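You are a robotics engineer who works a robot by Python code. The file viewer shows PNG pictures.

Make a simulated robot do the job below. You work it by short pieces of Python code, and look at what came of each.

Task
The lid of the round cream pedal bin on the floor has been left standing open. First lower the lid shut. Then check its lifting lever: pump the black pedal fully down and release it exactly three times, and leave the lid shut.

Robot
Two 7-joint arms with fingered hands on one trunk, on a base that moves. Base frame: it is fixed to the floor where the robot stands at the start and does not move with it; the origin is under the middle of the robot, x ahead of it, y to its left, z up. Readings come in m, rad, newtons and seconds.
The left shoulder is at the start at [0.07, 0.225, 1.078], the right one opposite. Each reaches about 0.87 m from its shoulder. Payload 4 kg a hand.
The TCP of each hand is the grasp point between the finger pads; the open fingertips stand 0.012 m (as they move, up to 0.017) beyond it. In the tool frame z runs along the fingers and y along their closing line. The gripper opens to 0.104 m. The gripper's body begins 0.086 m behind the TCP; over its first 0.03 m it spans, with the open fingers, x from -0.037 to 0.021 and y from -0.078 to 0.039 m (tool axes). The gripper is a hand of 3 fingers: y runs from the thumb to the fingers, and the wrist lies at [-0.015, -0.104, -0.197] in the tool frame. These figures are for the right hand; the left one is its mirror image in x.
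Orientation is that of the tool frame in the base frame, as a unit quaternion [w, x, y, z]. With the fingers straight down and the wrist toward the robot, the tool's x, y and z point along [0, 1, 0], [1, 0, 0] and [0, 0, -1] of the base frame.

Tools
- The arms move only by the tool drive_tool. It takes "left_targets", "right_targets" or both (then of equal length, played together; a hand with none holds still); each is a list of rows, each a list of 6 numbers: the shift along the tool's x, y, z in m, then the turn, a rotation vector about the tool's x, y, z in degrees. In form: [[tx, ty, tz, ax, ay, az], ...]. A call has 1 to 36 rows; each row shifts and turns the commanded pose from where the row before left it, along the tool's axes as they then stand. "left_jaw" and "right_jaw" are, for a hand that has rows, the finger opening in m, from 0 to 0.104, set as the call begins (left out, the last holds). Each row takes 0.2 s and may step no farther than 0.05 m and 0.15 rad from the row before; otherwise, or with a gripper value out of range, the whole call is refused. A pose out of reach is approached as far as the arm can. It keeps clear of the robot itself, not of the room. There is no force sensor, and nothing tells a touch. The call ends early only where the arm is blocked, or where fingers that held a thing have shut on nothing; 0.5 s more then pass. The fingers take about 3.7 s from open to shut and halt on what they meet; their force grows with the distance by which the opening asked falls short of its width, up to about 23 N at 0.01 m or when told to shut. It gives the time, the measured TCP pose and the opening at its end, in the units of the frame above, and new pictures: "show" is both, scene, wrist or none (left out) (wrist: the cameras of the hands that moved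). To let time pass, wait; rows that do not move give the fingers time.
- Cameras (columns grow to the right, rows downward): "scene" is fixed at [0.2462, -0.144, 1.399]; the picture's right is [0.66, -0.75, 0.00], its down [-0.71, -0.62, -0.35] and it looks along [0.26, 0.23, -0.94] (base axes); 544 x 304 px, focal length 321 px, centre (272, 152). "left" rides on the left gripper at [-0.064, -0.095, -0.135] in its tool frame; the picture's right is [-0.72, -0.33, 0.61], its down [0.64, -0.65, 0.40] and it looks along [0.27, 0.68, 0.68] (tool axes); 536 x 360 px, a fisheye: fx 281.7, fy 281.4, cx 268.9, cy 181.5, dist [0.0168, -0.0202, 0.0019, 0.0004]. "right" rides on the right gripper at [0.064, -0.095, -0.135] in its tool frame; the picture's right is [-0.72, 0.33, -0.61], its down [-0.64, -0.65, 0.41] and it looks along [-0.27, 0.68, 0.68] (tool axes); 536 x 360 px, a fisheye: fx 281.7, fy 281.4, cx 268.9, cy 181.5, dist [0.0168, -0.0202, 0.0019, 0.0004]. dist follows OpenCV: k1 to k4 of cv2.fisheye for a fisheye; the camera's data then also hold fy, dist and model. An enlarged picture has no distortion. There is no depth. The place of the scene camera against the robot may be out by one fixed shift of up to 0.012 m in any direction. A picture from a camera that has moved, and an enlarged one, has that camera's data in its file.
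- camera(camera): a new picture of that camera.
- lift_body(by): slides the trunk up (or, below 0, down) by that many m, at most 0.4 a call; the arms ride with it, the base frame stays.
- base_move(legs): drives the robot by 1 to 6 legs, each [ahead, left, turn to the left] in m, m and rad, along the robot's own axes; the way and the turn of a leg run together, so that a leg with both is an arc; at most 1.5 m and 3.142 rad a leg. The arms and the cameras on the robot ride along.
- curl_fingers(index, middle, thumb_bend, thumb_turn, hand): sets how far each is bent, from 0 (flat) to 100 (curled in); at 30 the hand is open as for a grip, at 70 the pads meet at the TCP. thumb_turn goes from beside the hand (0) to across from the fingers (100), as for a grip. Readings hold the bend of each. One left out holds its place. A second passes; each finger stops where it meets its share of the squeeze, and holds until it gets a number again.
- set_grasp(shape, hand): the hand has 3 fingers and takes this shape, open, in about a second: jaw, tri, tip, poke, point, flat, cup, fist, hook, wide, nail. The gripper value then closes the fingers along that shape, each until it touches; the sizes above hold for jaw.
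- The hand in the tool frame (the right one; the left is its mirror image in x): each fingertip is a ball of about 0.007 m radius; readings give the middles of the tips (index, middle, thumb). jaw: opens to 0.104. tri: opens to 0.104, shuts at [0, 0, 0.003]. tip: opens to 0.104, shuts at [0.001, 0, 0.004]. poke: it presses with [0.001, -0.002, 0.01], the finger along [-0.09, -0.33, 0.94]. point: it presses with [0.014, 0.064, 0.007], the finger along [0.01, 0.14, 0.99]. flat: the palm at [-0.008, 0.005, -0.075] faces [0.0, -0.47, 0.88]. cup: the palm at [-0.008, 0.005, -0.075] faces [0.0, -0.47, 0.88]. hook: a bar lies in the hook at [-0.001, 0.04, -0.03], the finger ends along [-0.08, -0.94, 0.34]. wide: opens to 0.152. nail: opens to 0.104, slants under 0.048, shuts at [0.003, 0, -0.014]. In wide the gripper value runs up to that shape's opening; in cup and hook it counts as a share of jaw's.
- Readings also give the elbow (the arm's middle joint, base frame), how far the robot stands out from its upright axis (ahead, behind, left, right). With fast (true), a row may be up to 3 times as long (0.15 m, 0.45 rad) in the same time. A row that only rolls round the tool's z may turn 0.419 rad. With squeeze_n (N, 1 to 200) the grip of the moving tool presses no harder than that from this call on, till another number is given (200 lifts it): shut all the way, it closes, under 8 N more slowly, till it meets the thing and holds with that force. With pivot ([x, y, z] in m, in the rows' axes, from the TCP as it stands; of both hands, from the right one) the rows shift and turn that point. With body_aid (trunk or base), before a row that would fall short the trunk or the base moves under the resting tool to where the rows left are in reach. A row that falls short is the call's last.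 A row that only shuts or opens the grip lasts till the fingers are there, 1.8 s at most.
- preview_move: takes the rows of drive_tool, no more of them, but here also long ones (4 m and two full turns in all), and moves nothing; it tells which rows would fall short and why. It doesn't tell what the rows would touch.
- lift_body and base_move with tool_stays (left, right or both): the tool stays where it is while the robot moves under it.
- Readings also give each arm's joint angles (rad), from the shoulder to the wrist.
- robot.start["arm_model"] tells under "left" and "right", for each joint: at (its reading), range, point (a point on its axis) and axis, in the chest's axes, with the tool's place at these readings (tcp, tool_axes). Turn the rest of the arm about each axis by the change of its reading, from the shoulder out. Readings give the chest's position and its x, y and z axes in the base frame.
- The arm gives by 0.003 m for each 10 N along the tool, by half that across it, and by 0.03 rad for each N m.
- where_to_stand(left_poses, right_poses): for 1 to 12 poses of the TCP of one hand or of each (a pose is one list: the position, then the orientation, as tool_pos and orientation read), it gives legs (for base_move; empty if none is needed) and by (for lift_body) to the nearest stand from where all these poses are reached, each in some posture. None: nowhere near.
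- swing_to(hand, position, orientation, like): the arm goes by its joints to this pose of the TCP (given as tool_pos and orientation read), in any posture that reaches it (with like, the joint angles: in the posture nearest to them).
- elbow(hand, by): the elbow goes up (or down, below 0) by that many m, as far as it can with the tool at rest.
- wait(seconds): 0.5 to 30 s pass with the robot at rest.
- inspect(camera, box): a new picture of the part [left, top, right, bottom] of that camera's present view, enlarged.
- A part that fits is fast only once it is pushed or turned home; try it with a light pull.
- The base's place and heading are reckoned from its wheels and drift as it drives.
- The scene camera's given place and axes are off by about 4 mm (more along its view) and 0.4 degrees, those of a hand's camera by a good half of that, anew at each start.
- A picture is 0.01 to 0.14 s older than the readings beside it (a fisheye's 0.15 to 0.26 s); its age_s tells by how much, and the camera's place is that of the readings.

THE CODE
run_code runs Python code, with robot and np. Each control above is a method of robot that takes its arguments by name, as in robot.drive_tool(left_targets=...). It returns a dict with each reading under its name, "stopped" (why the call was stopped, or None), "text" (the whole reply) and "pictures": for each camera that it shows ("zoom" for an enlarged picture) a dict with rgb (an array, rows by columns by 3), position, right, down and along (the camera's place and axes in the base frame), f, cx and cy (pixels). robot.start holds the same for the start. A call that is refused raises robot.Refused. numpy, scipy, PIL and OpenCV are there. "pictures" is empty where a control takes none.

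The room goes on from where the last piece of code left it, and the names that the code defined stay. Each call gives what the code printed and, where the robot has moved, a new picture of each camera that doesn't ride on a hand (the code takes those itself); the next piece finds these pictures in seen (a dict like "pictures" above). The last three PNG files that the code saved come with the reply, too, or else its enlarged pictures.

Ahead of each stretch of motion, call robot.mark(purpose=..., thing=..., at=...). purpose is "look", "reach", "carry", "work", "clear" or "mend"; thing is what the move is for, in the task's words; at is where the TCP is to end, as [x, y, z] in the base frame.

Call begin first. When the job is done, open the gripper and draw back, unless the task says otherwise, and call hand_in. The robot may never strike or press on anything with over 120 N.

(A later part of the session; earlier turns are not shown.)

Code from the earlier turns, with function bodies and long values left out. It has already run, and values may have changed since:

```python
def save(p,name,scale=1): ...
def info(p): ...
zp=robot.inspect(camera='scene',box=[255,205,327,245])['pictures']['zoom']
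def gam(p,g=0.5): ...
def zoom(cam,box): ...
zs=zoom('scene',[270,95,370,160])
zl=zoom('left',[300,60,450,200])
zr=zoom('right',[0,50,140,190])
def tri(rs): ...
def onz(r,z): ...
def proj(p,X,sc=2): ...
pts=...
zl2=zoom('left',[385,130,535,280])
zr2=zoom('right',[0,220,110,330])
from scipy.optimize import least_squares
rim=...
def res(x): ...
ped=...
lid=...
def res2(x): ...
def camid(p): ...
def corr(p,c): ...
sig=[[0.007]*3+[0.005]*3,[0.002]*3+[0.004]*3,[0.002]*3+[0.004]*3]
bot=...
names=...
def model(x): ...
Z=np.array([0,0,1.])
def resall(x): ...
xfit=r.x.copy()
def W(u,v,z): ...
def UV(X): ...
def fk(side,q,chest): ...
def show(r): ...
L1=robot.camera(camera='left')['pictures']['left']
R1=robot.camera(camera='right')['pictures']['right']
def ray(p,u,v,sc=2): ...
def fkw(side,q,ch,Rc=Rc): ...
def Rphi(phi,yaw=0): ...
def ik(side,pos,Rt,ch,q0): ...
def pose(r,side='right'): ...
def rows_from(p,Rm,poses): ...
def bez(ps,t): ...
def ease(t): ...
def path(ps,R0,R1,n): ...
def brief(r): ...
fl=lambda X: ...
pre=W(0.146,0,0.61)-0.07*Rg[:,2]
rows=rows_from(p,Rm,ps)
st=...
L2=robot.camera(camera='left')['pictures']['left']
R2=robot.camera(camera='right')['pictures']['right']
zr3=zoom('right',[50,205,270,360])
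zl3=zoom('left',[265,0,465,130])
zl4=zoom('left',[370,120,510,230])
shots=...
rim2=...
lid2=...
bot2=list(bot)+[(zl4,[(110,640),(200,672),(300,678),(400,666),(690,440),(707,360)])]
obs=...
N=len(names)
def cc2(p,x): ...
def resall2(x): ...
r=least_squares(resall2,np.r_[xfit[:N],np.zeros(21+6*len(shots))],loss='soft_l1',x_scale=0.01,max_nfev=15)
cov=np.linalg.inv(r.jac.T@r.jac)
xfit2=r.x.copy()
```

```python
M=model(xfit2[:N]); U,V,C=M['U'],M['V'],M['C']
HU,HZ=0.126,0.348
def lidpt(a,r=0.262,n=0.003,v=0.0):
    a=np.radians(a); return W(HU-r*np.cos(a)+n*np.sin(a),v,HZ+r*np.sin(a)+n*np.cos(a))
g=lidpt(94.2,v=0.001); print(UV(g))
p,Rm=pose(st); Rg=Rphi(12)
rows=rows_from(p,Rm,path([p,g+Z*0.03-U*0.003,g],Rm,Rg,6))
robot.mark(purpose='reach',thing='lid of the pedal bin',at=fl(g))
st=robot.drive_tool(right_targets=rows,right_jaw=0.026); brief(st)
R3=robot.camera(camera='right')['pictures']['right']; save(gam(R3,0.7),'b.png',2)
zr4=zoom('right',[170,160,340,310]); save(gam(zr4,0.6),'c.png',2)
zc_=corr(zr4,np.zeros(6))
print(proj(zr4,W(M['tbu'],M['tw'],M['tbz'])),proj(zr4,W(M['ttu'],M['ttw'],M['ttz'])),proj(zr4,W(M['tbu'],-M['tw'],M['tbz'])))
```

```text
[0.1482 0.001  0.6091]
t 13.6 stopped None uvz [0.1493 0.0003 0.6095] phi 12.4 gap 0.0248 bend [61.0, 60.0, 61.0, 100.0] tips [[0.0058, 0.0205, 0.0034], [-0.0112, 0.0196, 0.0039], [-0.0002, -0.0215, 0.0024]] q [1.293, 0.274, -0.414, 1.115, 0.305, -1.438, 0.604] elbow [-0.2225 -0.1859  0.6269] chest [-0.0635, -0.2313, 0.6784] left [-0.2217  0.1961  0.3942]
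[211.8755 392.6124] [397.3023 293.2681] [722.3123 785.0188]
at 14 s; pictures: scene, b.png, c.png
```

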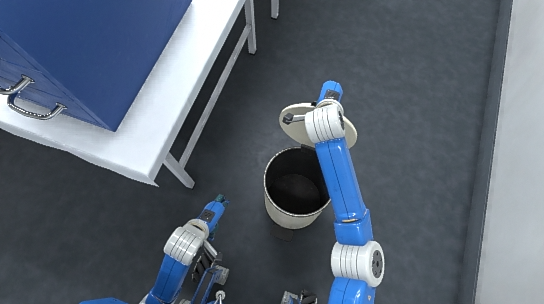

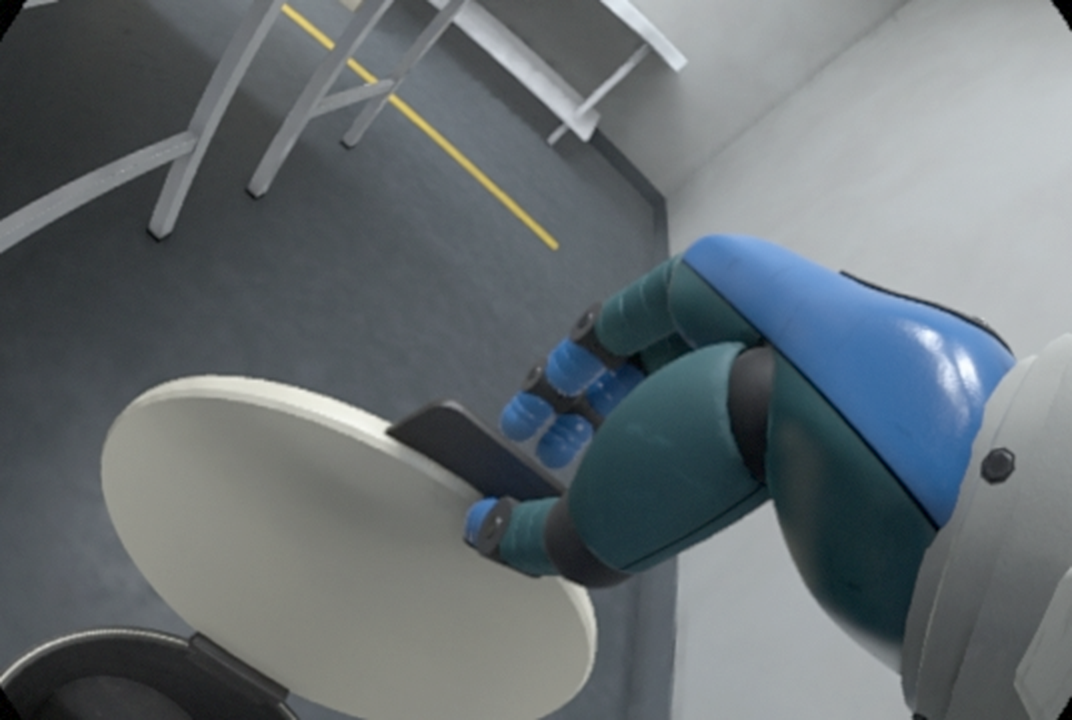

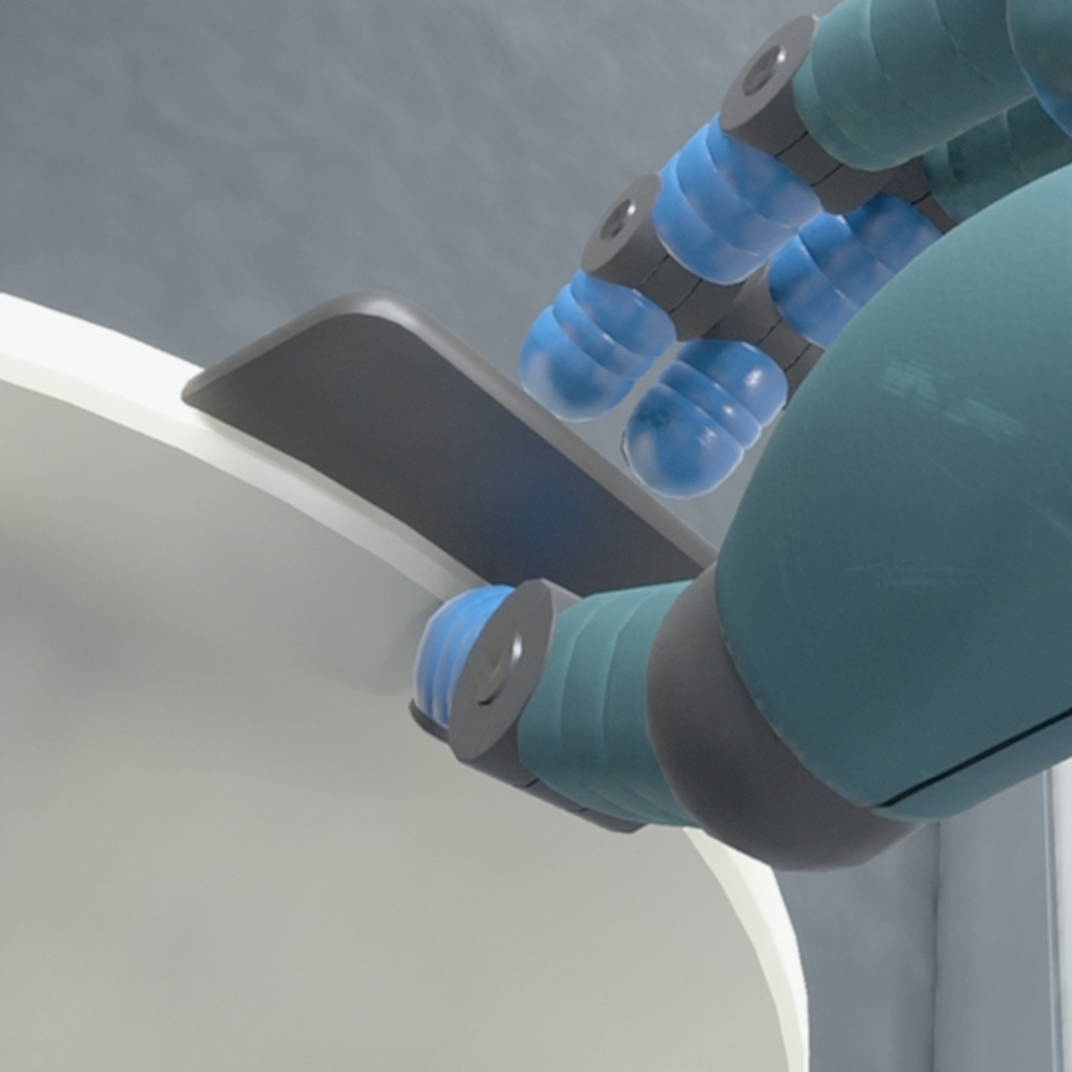

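```python
st=robot.drive_tool(right_targets=[[0]*6],right_jaw=0.0,squeeze_n=8); brief(st)
zr5=zoom('right',[170,160,340,310]); save(gam(zr5,0.6),'c.png',2)
p,Rm=pose(st)
print([proj(zr5,p+Rm@np.array(t)) for t in st['right_fingertips']])
def phi_of(a): return 12+(94.2-a)/94.2*(68-12)
def arc(a0,a1,n): return [(lidpt(a,v=0.001),Rphi(phi_of(a))) for a in [a0+(a1-a0)*ease(i/n) for i in range(1,n+1)]]
print(robot.preview_move(right_targets=rows_from(p,Rm,arc(94.2,0,24)))['text'])
```

```text
t 15.2 stopped None uvz [0.1475 0.0013 0.6076] phi 12.2 gap 0.0052 bend [71.0, 71.0, 66.0, 100.0] tips [[0.0061, 0.0044, 0.0033], [-0.0112, 0.0056, 0.0036], [0.0007, -0.0115, 0.0017]] q [1.29, 0.274, -0.415, 1.119, 0.305, -1.442, 0.606] elbow [-0.224  -0.184   0.6263] chest [-0.0636, -0.2314, 0.6784] left [-0.2218  0.1961  0.3941]
[array([512.2577, 458.2913]), array([627.1398, 541.4497]), array([501.7467, 602.4723])]
every row is in reach
right fingertips at the last pose, as now bent (base frame): [[0.407, -0.071, 0.356], [0.413, -0.087, 0.355], [0.402, -0.079, 0.34]]
at 15 s; pictures: scene, c.png
```

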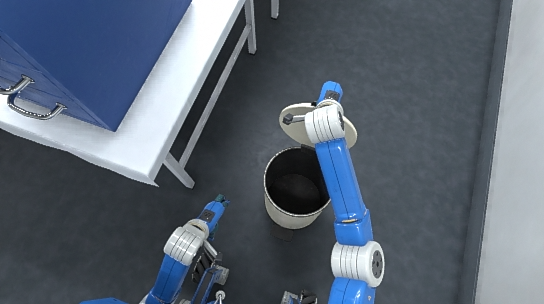

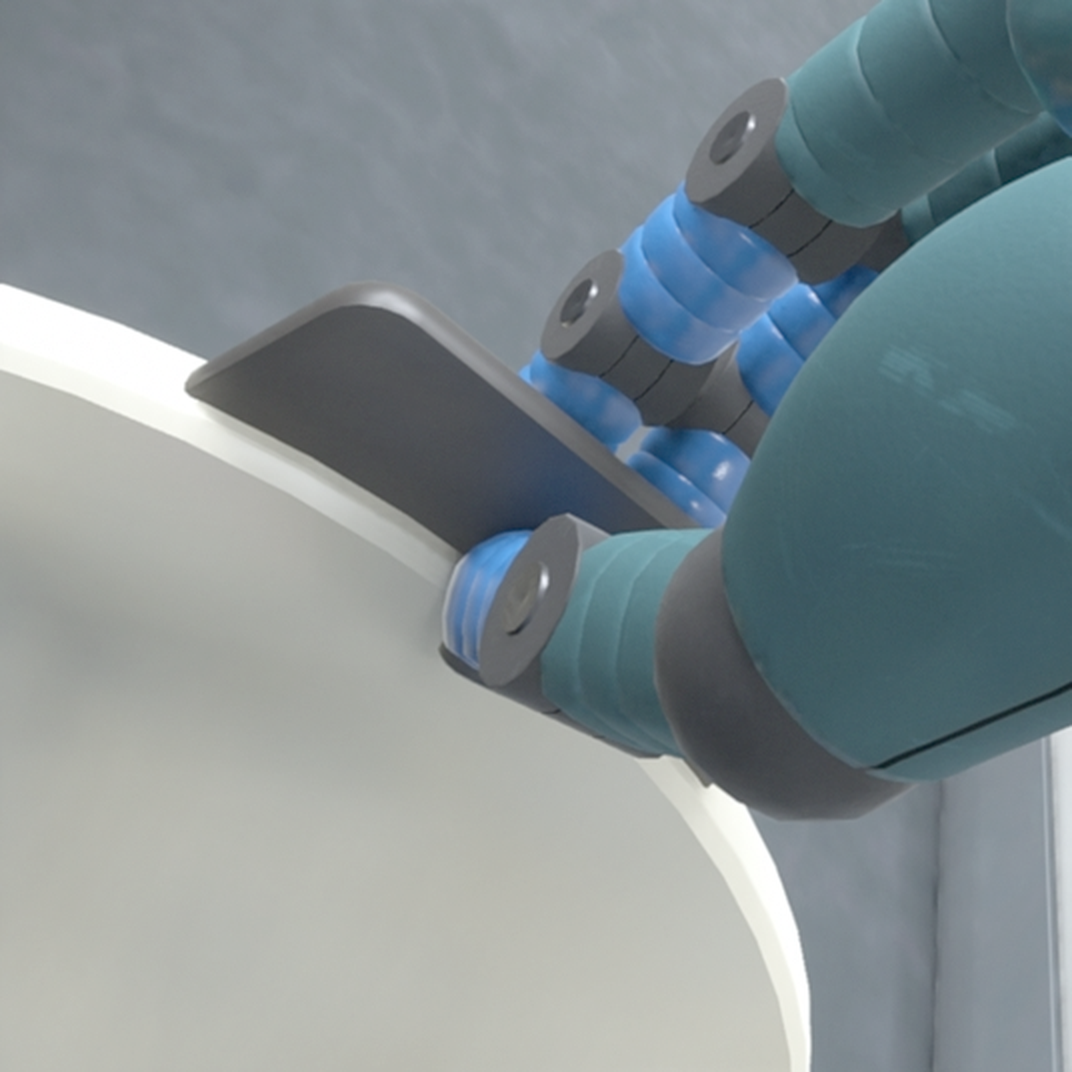

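```python
robot.mark(purpose='work',thing='lid of the pedal bin',at=fl(lidpt(0)))
st=robot.drive_tool(right_targets=rows_from(p,Rm,arc(94.2,8,24))); brief(st); print(UV(lidpt(8)))
R4=robot.camera(camera='right')['pictures']['right']; save(gam(R4,0.7),'a.png',2)
L4=robot.camera(camera='left')['pictures']['left']; save(gam(L4,0.7),'b.png',2)
zr6=zoom('right',[170,160,340,310]); save(gam(zr6,0.6),'c.png',2)
```

```text
t 20.4 stopped None uvz [-0.1342  0.002   0.3881] phi 63.4 gap 0.0025 bend [71.0, 71.0, 67.0, 100.0] tips [[0.0057, 0.0053, 0.0038], [-0.0112, 0.0056, 0.0036], [-0.0009, -0.0119, 0.0029]] q [0.332, 0.525, -1.236, 1.998, -1.283, -1.379, 1.6] elbow [-0.4344 -0.327   0.4113] chest [-0.0635, -0.2323, 0.6772] left [-0.2217  0.1958  0.3942]
[-0.133  -0.      0.3874]
at 20 s; pictures: scene, a.png, b.png, c.png
```

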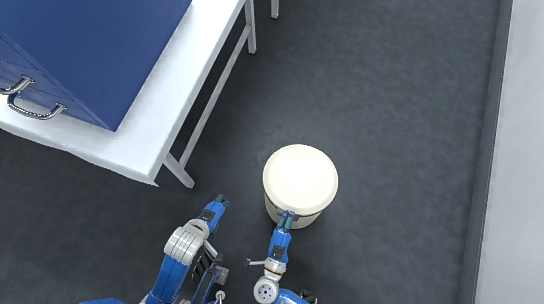

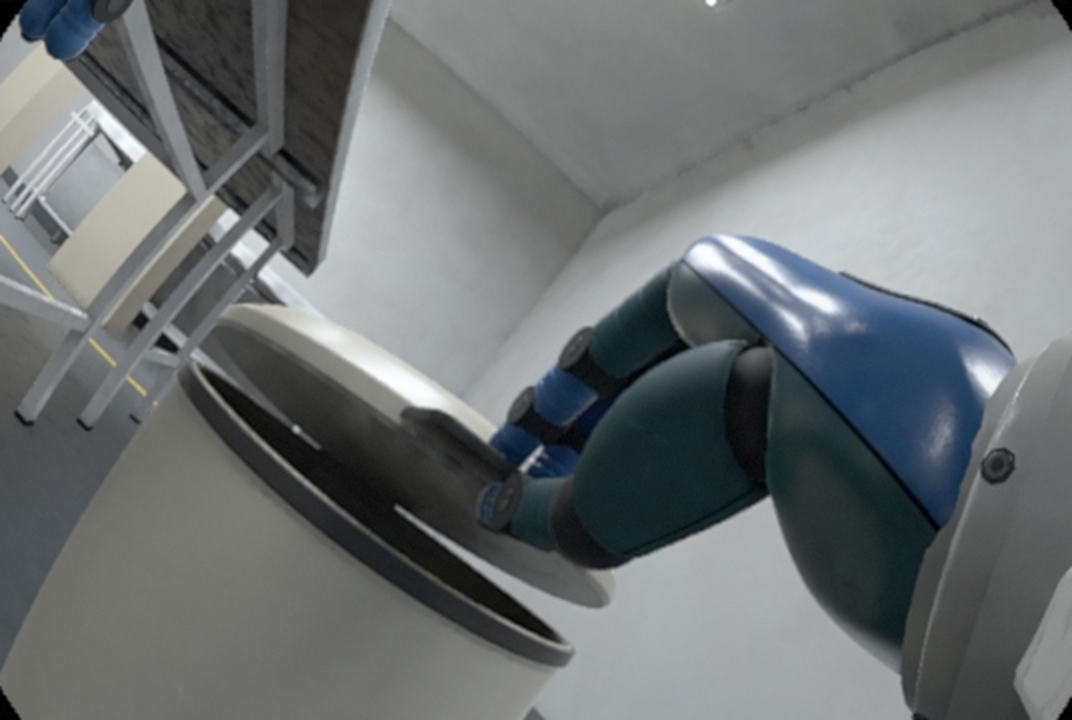

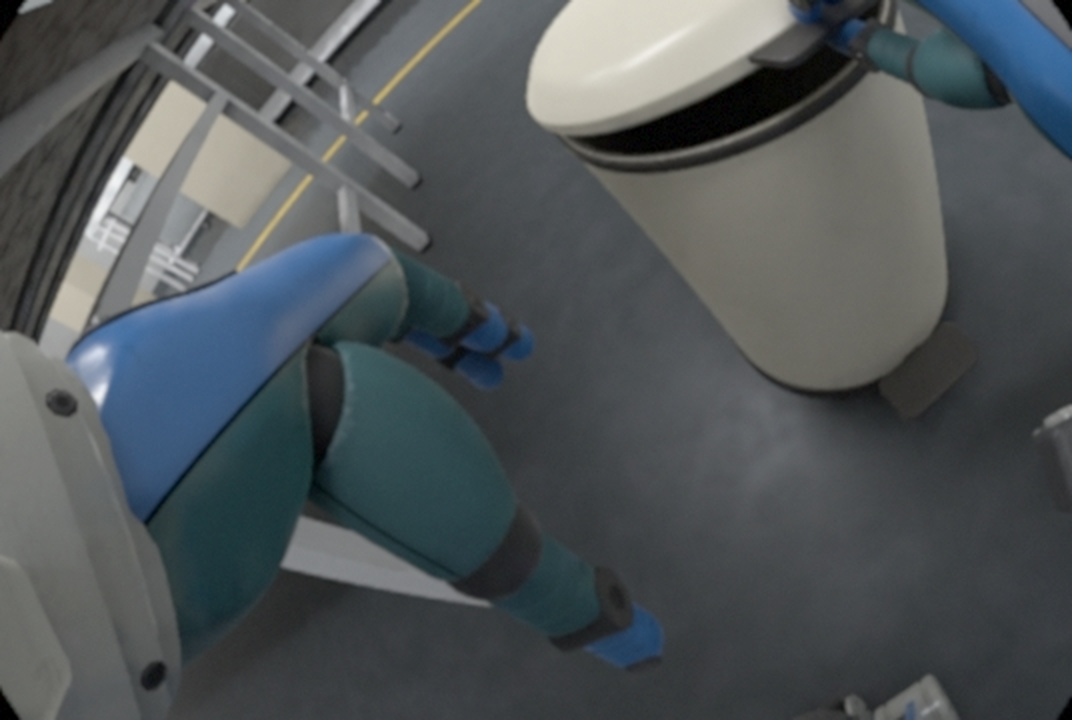

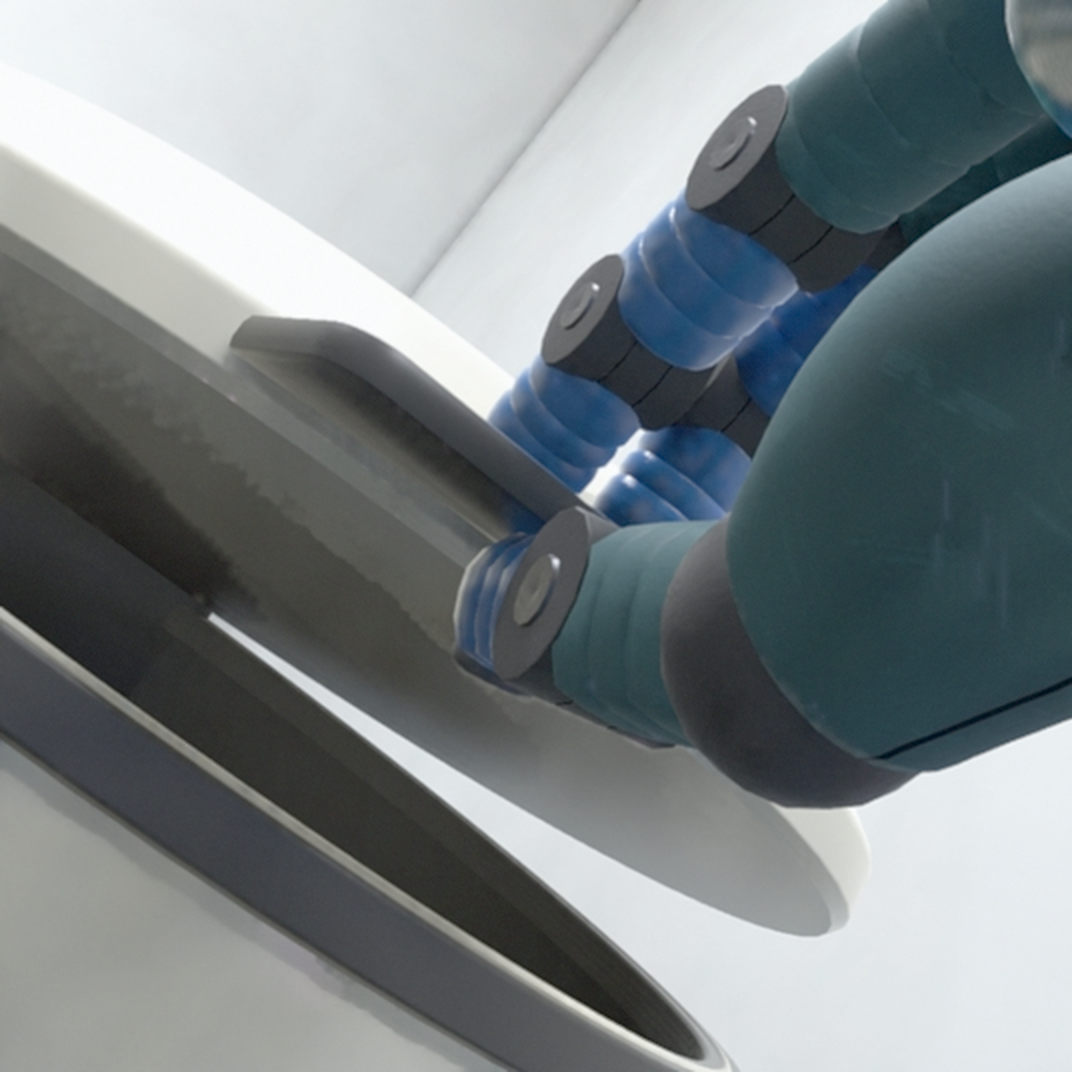

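```python
p,Rm=pose(st)
e=lidpt(0,r=0.2635,v=0.001)
st=robot.drive_tool(right_targets=rows_from(p,Rm,path([p,lidpt(4,r=0.2635,v=0.001),e],Rm,Rphi(64),4))); brief(st); print(UV(e))
R4=robot.camera(camera='right')['pictures']['right']; save(gam(R4,0.7),'a.png',2)
zl6=zoom('left',[330,0,480,90]); save(gam(zl6,0.7),'b.png',2)
zr6=zoom('right',[170,160,340,310]); save(gam(zr6,0.6),'c.png',2)
```

```text
t 21.7 stopped None uvz [-0.1393  0.0009  0.3551] phi 64.5 gap 0.0039 bend [69.0, 69.0, 67.0, 100.0] tips [[0.0065, 0.0078, 0.004], [-0.0109, 0.0083, 0.0041], [0.0004, -0.0101, 0.0019]] q [0.304, 0.51, -1.267, 1.892, -1.365, -1.372, 1.705] elbow [-0.445  -0.3197  0.4026] chest [-0.0644, -0.2339, 0.6773] left [-0.2221  0.1959  0.3945]
[-0.1375  0.001   0.351 ]
at 22 s; pictures: scene, a.png, b.png, c.png
```

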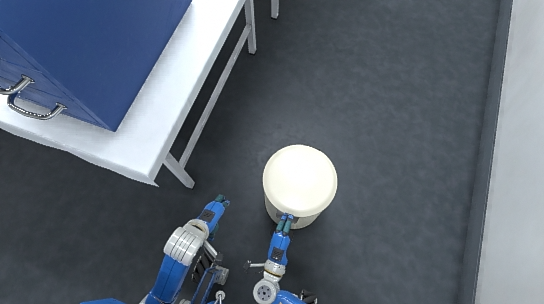

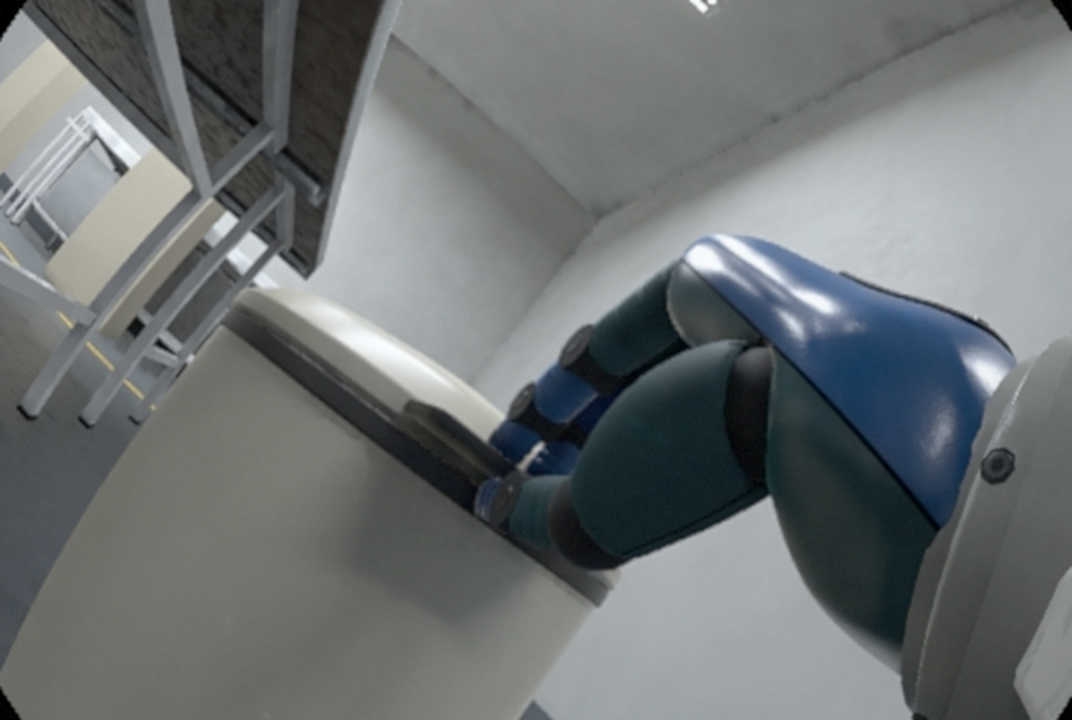

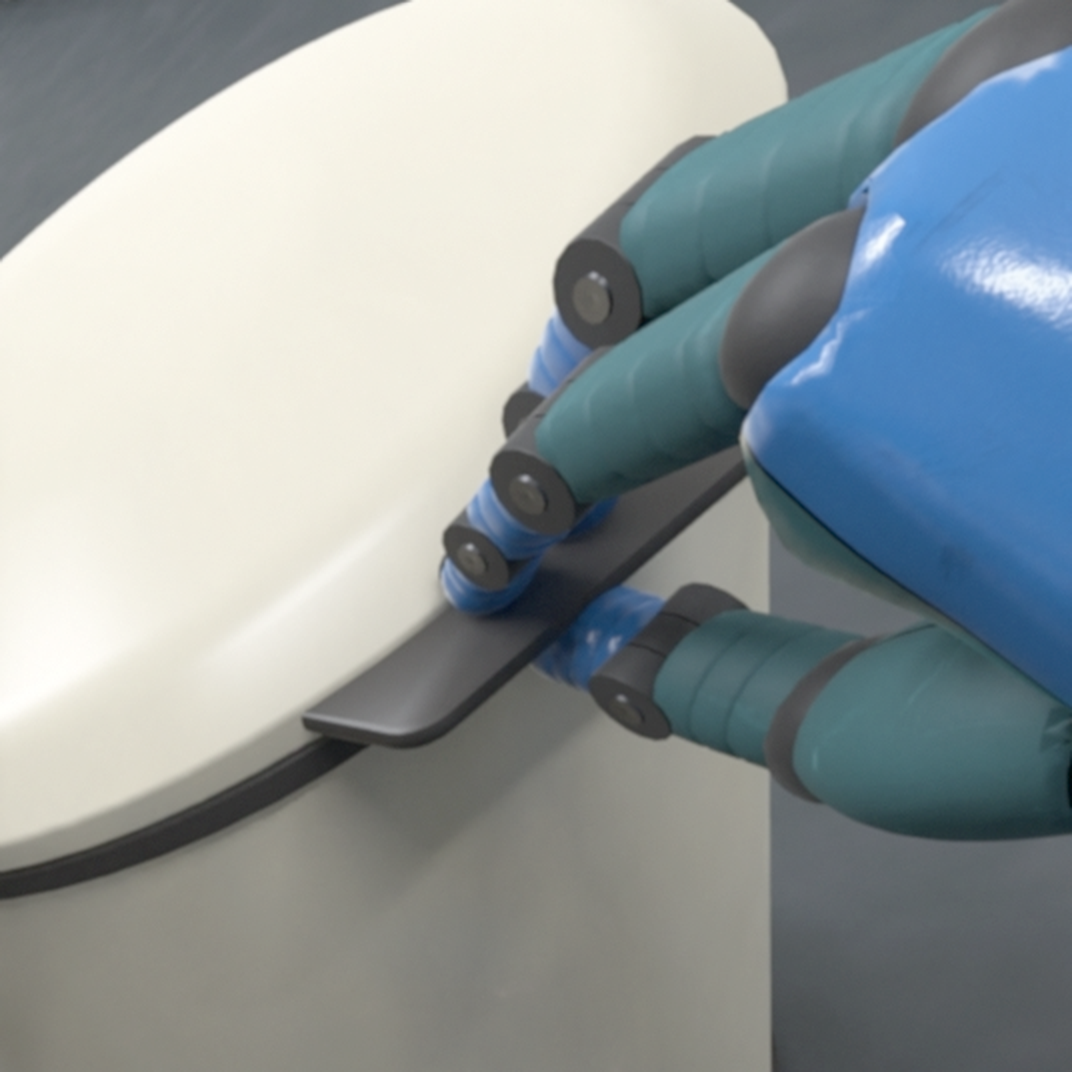

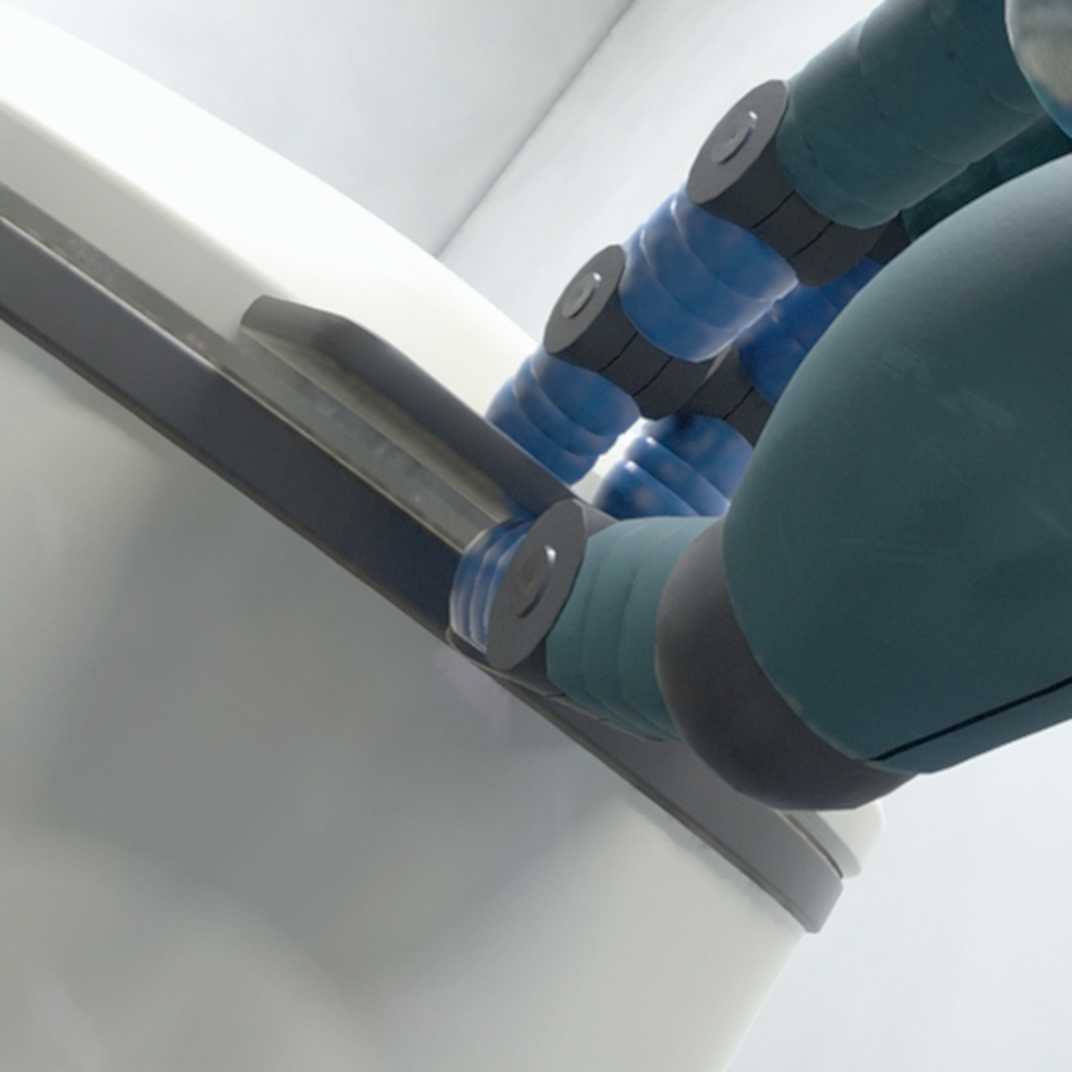

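```python
p,Rm=pose(st); Rp=Rphi(30)
b1=W(-0.168,0.001,0.355)
rel=[(p,Rm),(p,Rm),(p+(b1-p)*0.2,Rm),(p+(b1-p)*0.6,Rm),(b1,Rm)]
above=W(-0.165,0.001,0.095)
down=[(bez([b1,W(-0.19,0,0.34),W(-0.172,0,0.2),above],t),Rphi(64.5+(30-64.5)*t)) for t in [ease(i/13) for i in range(1,14)]]
rows=rows_from(p,Rm,rel+down+[(W(-0.16,0,0.05),Rp),(W(-0.16,0,0.015),Rp)])
print(max(np.linalg.norm(r[:3]) for r in rows),[np.round(UV(a),3) for a,_ in down])
print(robot.preview_move(right_targets=rows)['text'])
q=np.array(st['right_joint angles']);c2=np.array(st['chest position'])
for pos,Rt in down[::3]+[(W(-0.16,0,0.015),Rp)]:
    q,e_=ik('right',pos,Rt,c2,q); pp=fkw('right',q,c2)[2]; print(UV(pos),q,round(e_,3),UV(pp[3]),UV(pp[5]))
```

```text
0.045287967496897 [array([-0.17 ,  0.001,  0.353]), array([-0.173,  0.001,  0.347]), array([-0.176,  0.001,  0.338]), array([-0.178,  0.   ,  0.322]), array([-0.179,  0.   ,  0.3  ]), array([-0.178,  0.   ,  0.274]), array([-0.176,  0.   ,  0.243]), array([-0.174,  0.   ,  0.211]), array([-0.172,  0.   ,  0.179]), array([-0.169,  0.001,  0.15 ]), array([-0.167,  0.001,  0.126]), array([-0.166,  0.001,  0.107]), array([-0.165,  0.001,  0.095])]
every row is in reach
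right fingertips at the last pose, as now bent (base frame): [[0.387, -0.081, 0.012], [0.394, -0.097, 0.012], [0.374, -0.092, 0.005]]
[-0.1703  0.0009  0.3528] [ 0.2564  0.5177 -1.3018  1.9482 -1.3908 -1.4038  1.6716] 0.0 [-0.4617 -0.3243  0.3981] [-0.3935 -0.0142  0.3485]
[-0.1779  0.0004  0.3219] [ 0.2289  0.5147 -1.2948  1.9522 -1.2828 -1.3816  1.646 ] 0.0 [-0.4705 -0.3244  0.3954] [-0.3997 -0.0147  0.3467]
[-0.1765  0.0003  0.2432] [ 0.2105  0.4758 -1.2825  1.8013 -1.1491 -1.305   1.7132] 0.0 [-0.4762 -0.3135  0.3892] [-0.3903 -0.0149  0.3069]
[-0.1692  0.0006  0.1503] [ 0.222   0.3951 -1.2702  1.5401 -1.0372 -1.1753  1.819 ] 0.0 [-0.4721 -0.2888  0.3815] [-0.3694 -0.0145  0.2492]
[-0.165  0.001  0.095] [ 0.2435  0.3273 -1.2645  1.3479 -0.9767 -1.0766  1.8818] 0.0 [-0.4654 -0.2672  0.3775] [-0.3541 -0.0141  0.2136]
[-0.16   0.     0.015] [ 0.3033  0.1318 -1.3424  0.8364 -1.1157 -0.9824  2.2329] 0.0 [-0.4521 -0.2028  0.3733] [-0.3491 -0.0151  0.1336]
at 22 s; pictures: scene
```

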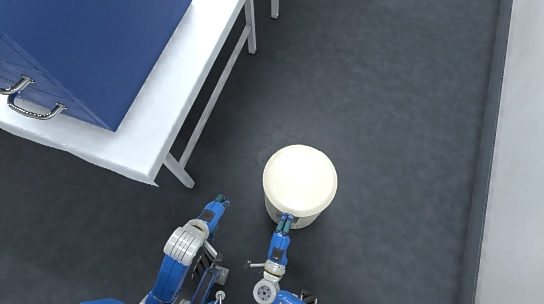

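```python
robot.mark(purpose='clear',thing='lid of the pedal bin',at=fl(b1))
st=robot.drive_tool(right_targets=rows_from(p,Rm,rel),right_jaw=0.02,squeeze_n=200); brief(st)
assert st['stopped'] is None
p,Rm=pose(st)
robot.mark(purpose='reach',thing='black pedal',at=fl(above))
st=robot.drive_tool(right_targets=rows_from(p,Rm,down)); brief(st)
assert st['stopped'] is None
st=robot.set_grasp(shape='poke',hand='right'); brief(st)
R5=robot.camera(camera='right')['pictures']['right']; save(gam(R5,0.6),'a.png',2)
L5=robot.camera(camera='left')['pictures']['left']; save(gam(L5,0.7),'b.png',2)
zr7=zoom('right',[110,170,330,340]); save(gam(zr7,0.5),'c.png',2)
```

```text
t 24.4 stopped None uvz [-0.1669  0.0023  0.3493] phi 63.5 gap 0.0228 bend [62.0, 62.0, 61.0, 100.0] tips [[0.0061, 0.0162, 0.0043], [-0.0112, 0.0165, 0.0038], [0.0, -0.0186, 0.0029]] q [0.271, 0.511, -1.311, 1.927, -1.395, -1.412, 1.686] elbow [-0.4552 -0.3207  0.3973] chest [-0.0635, -0.2328, 0.6787] left [-0.2217  0.1959  0.3941]
t 27.5 stopped None uvz [-0.1608 -0.0012  0.0952] phi 30.3 gap 0.0228 bend [62.0, 63.0, 61.0, 100.0] tips [[0.0061, 0.0162, 0.0043], [-0.0112, 0.0165, 0.0038], [0.0, -0.0186, 0.0029]] q [0.274, 0.342, -1.302, 1.354, -0.951, -1.101, 1.901] elbow [-0.4558 -0.2719  0.3819] chest [-0.0635, -0.2327, 0.6785] left [-0.2217  0.1959  0.3941]
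t 29.1 stopped None uvz [-0.1609 -0.0013  0.0954] phi 30.3 gap 0.0 bend [67.0, 90.0, 100.0, 93.0] tips [[0.0019, 0.0048, 0.0043], [-0.0091, -0.0046, -0.0414], [0.011, -0.0001, -0.0379]] q [0.274, 0.344, -1.302, 1.356, -0.951, -1.101, 1.901] elbow [-0.4538 -0.2745  0.3831] chest [-0.0634, -0.2327, 0.6785] left [-0.2217  0.196   0.3941]
at 29 s; pictures: scene, a.png, b.png, c.png
```

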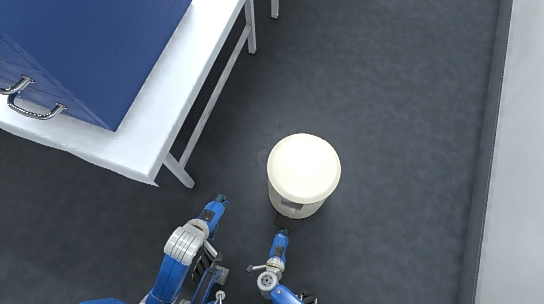

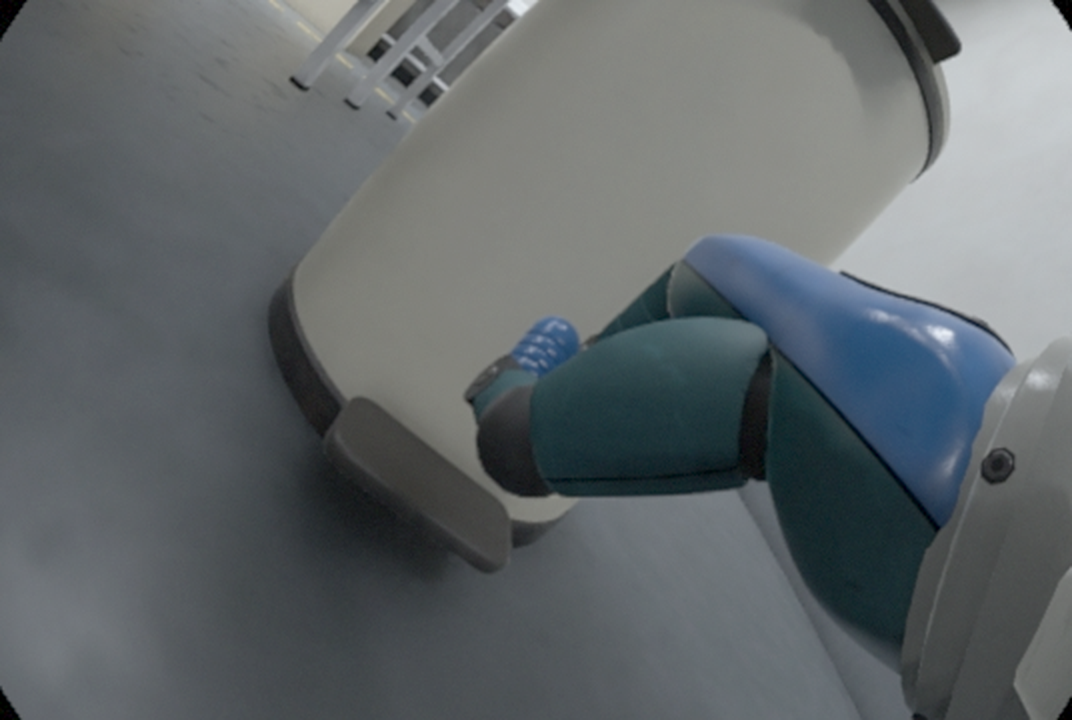

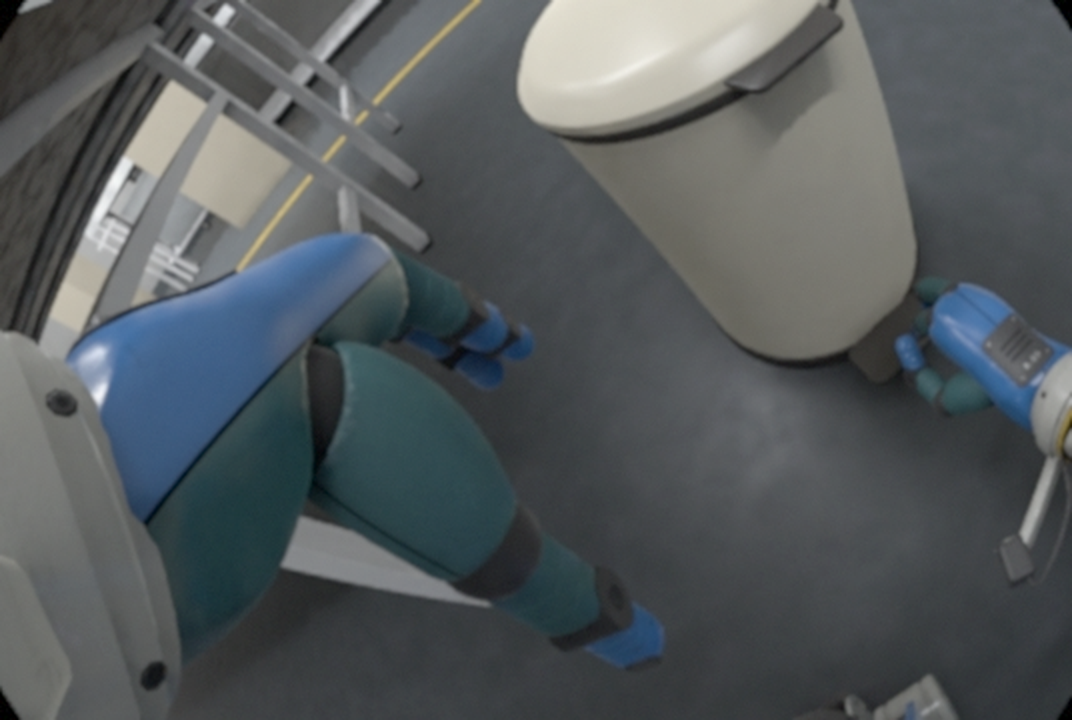

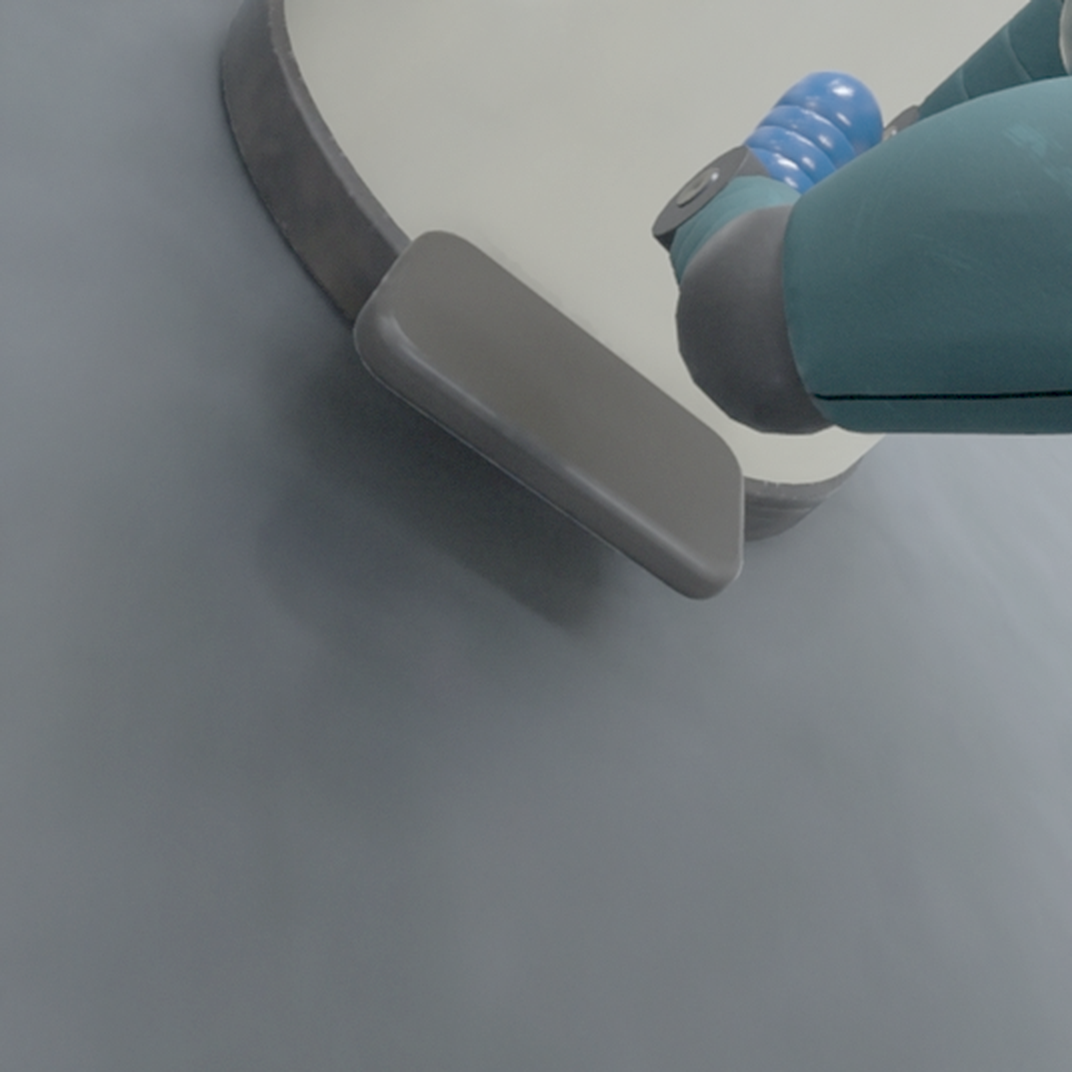

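```python
zs3=zoom('scene',[240,125,360,245]); save(gam(zs3,0.5),'a.png',2)
zl7=zoom('left',[340,100,500,220]); save(gam(zl7,0.5),'b.png',2)
zl8=zoom('left',[250,0,450,110]); save(gam(zl8,0.7),'c.png',2)
print(st['text'])
```

```text
time_s: 29.1
left_tool_pos: [0.2548, 0.0712, 0.3941]
left_orientation: [0.0, 0.559, 0.829, -0.001]
left_finger_gap: 0.1038
left_shape: jaw
left_bend: [30.0, 30.0, 30.0, 97.0]
left_fingertips: [[-0.0059, 0.0576, 0.0027], [0.0119, 0.0587, 0.0031], [-0.0001, -0.0592, 0.0018]]
left_joint angles: [-0.01, 0.079, -0.23, 2.51, -0.08, -1.854, 0.206]
left_elbow: [-0.0673, 0.0306, 0.3577]
right_tool_pos: [0.3826, -0.091, 0.0954]
right_orientation: [0.148, 0.545, 0.797, 0.215]
right_finger_gap: 0.0
right_shape: poke
right_bend: [67.0, 90.0, 100.0, 93.0]
right_fingertips: [[0.0019, 0.0048, 0.0043], [-0.0091, -0.0046, -0.0414], [0.011, -0.0001, -0.0379]]
right_joint angles: [0.274, 0.344, -1.302, 1.356, -0.951, -1.101, 1.901]
right_elbow: [0.2077, -0.4513, 0.3831]
trunk travel left (down, up): [-0.093, 0.847]
robot x, y, heading: [-0.0638, -0.2332, 0.383]
stands out: [0.496, 0.339, 0.303, 0.374]
chest position: [-0.0634, -0.2327, 0.6785]
chest axes: [[0.927, 0.3751, -0.0015], [-0.3751, 0.927, -0.0001], [0.0013, 0.0006, 1.0]]
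at 29 s; pictures: a.png, b.png, c.png
```

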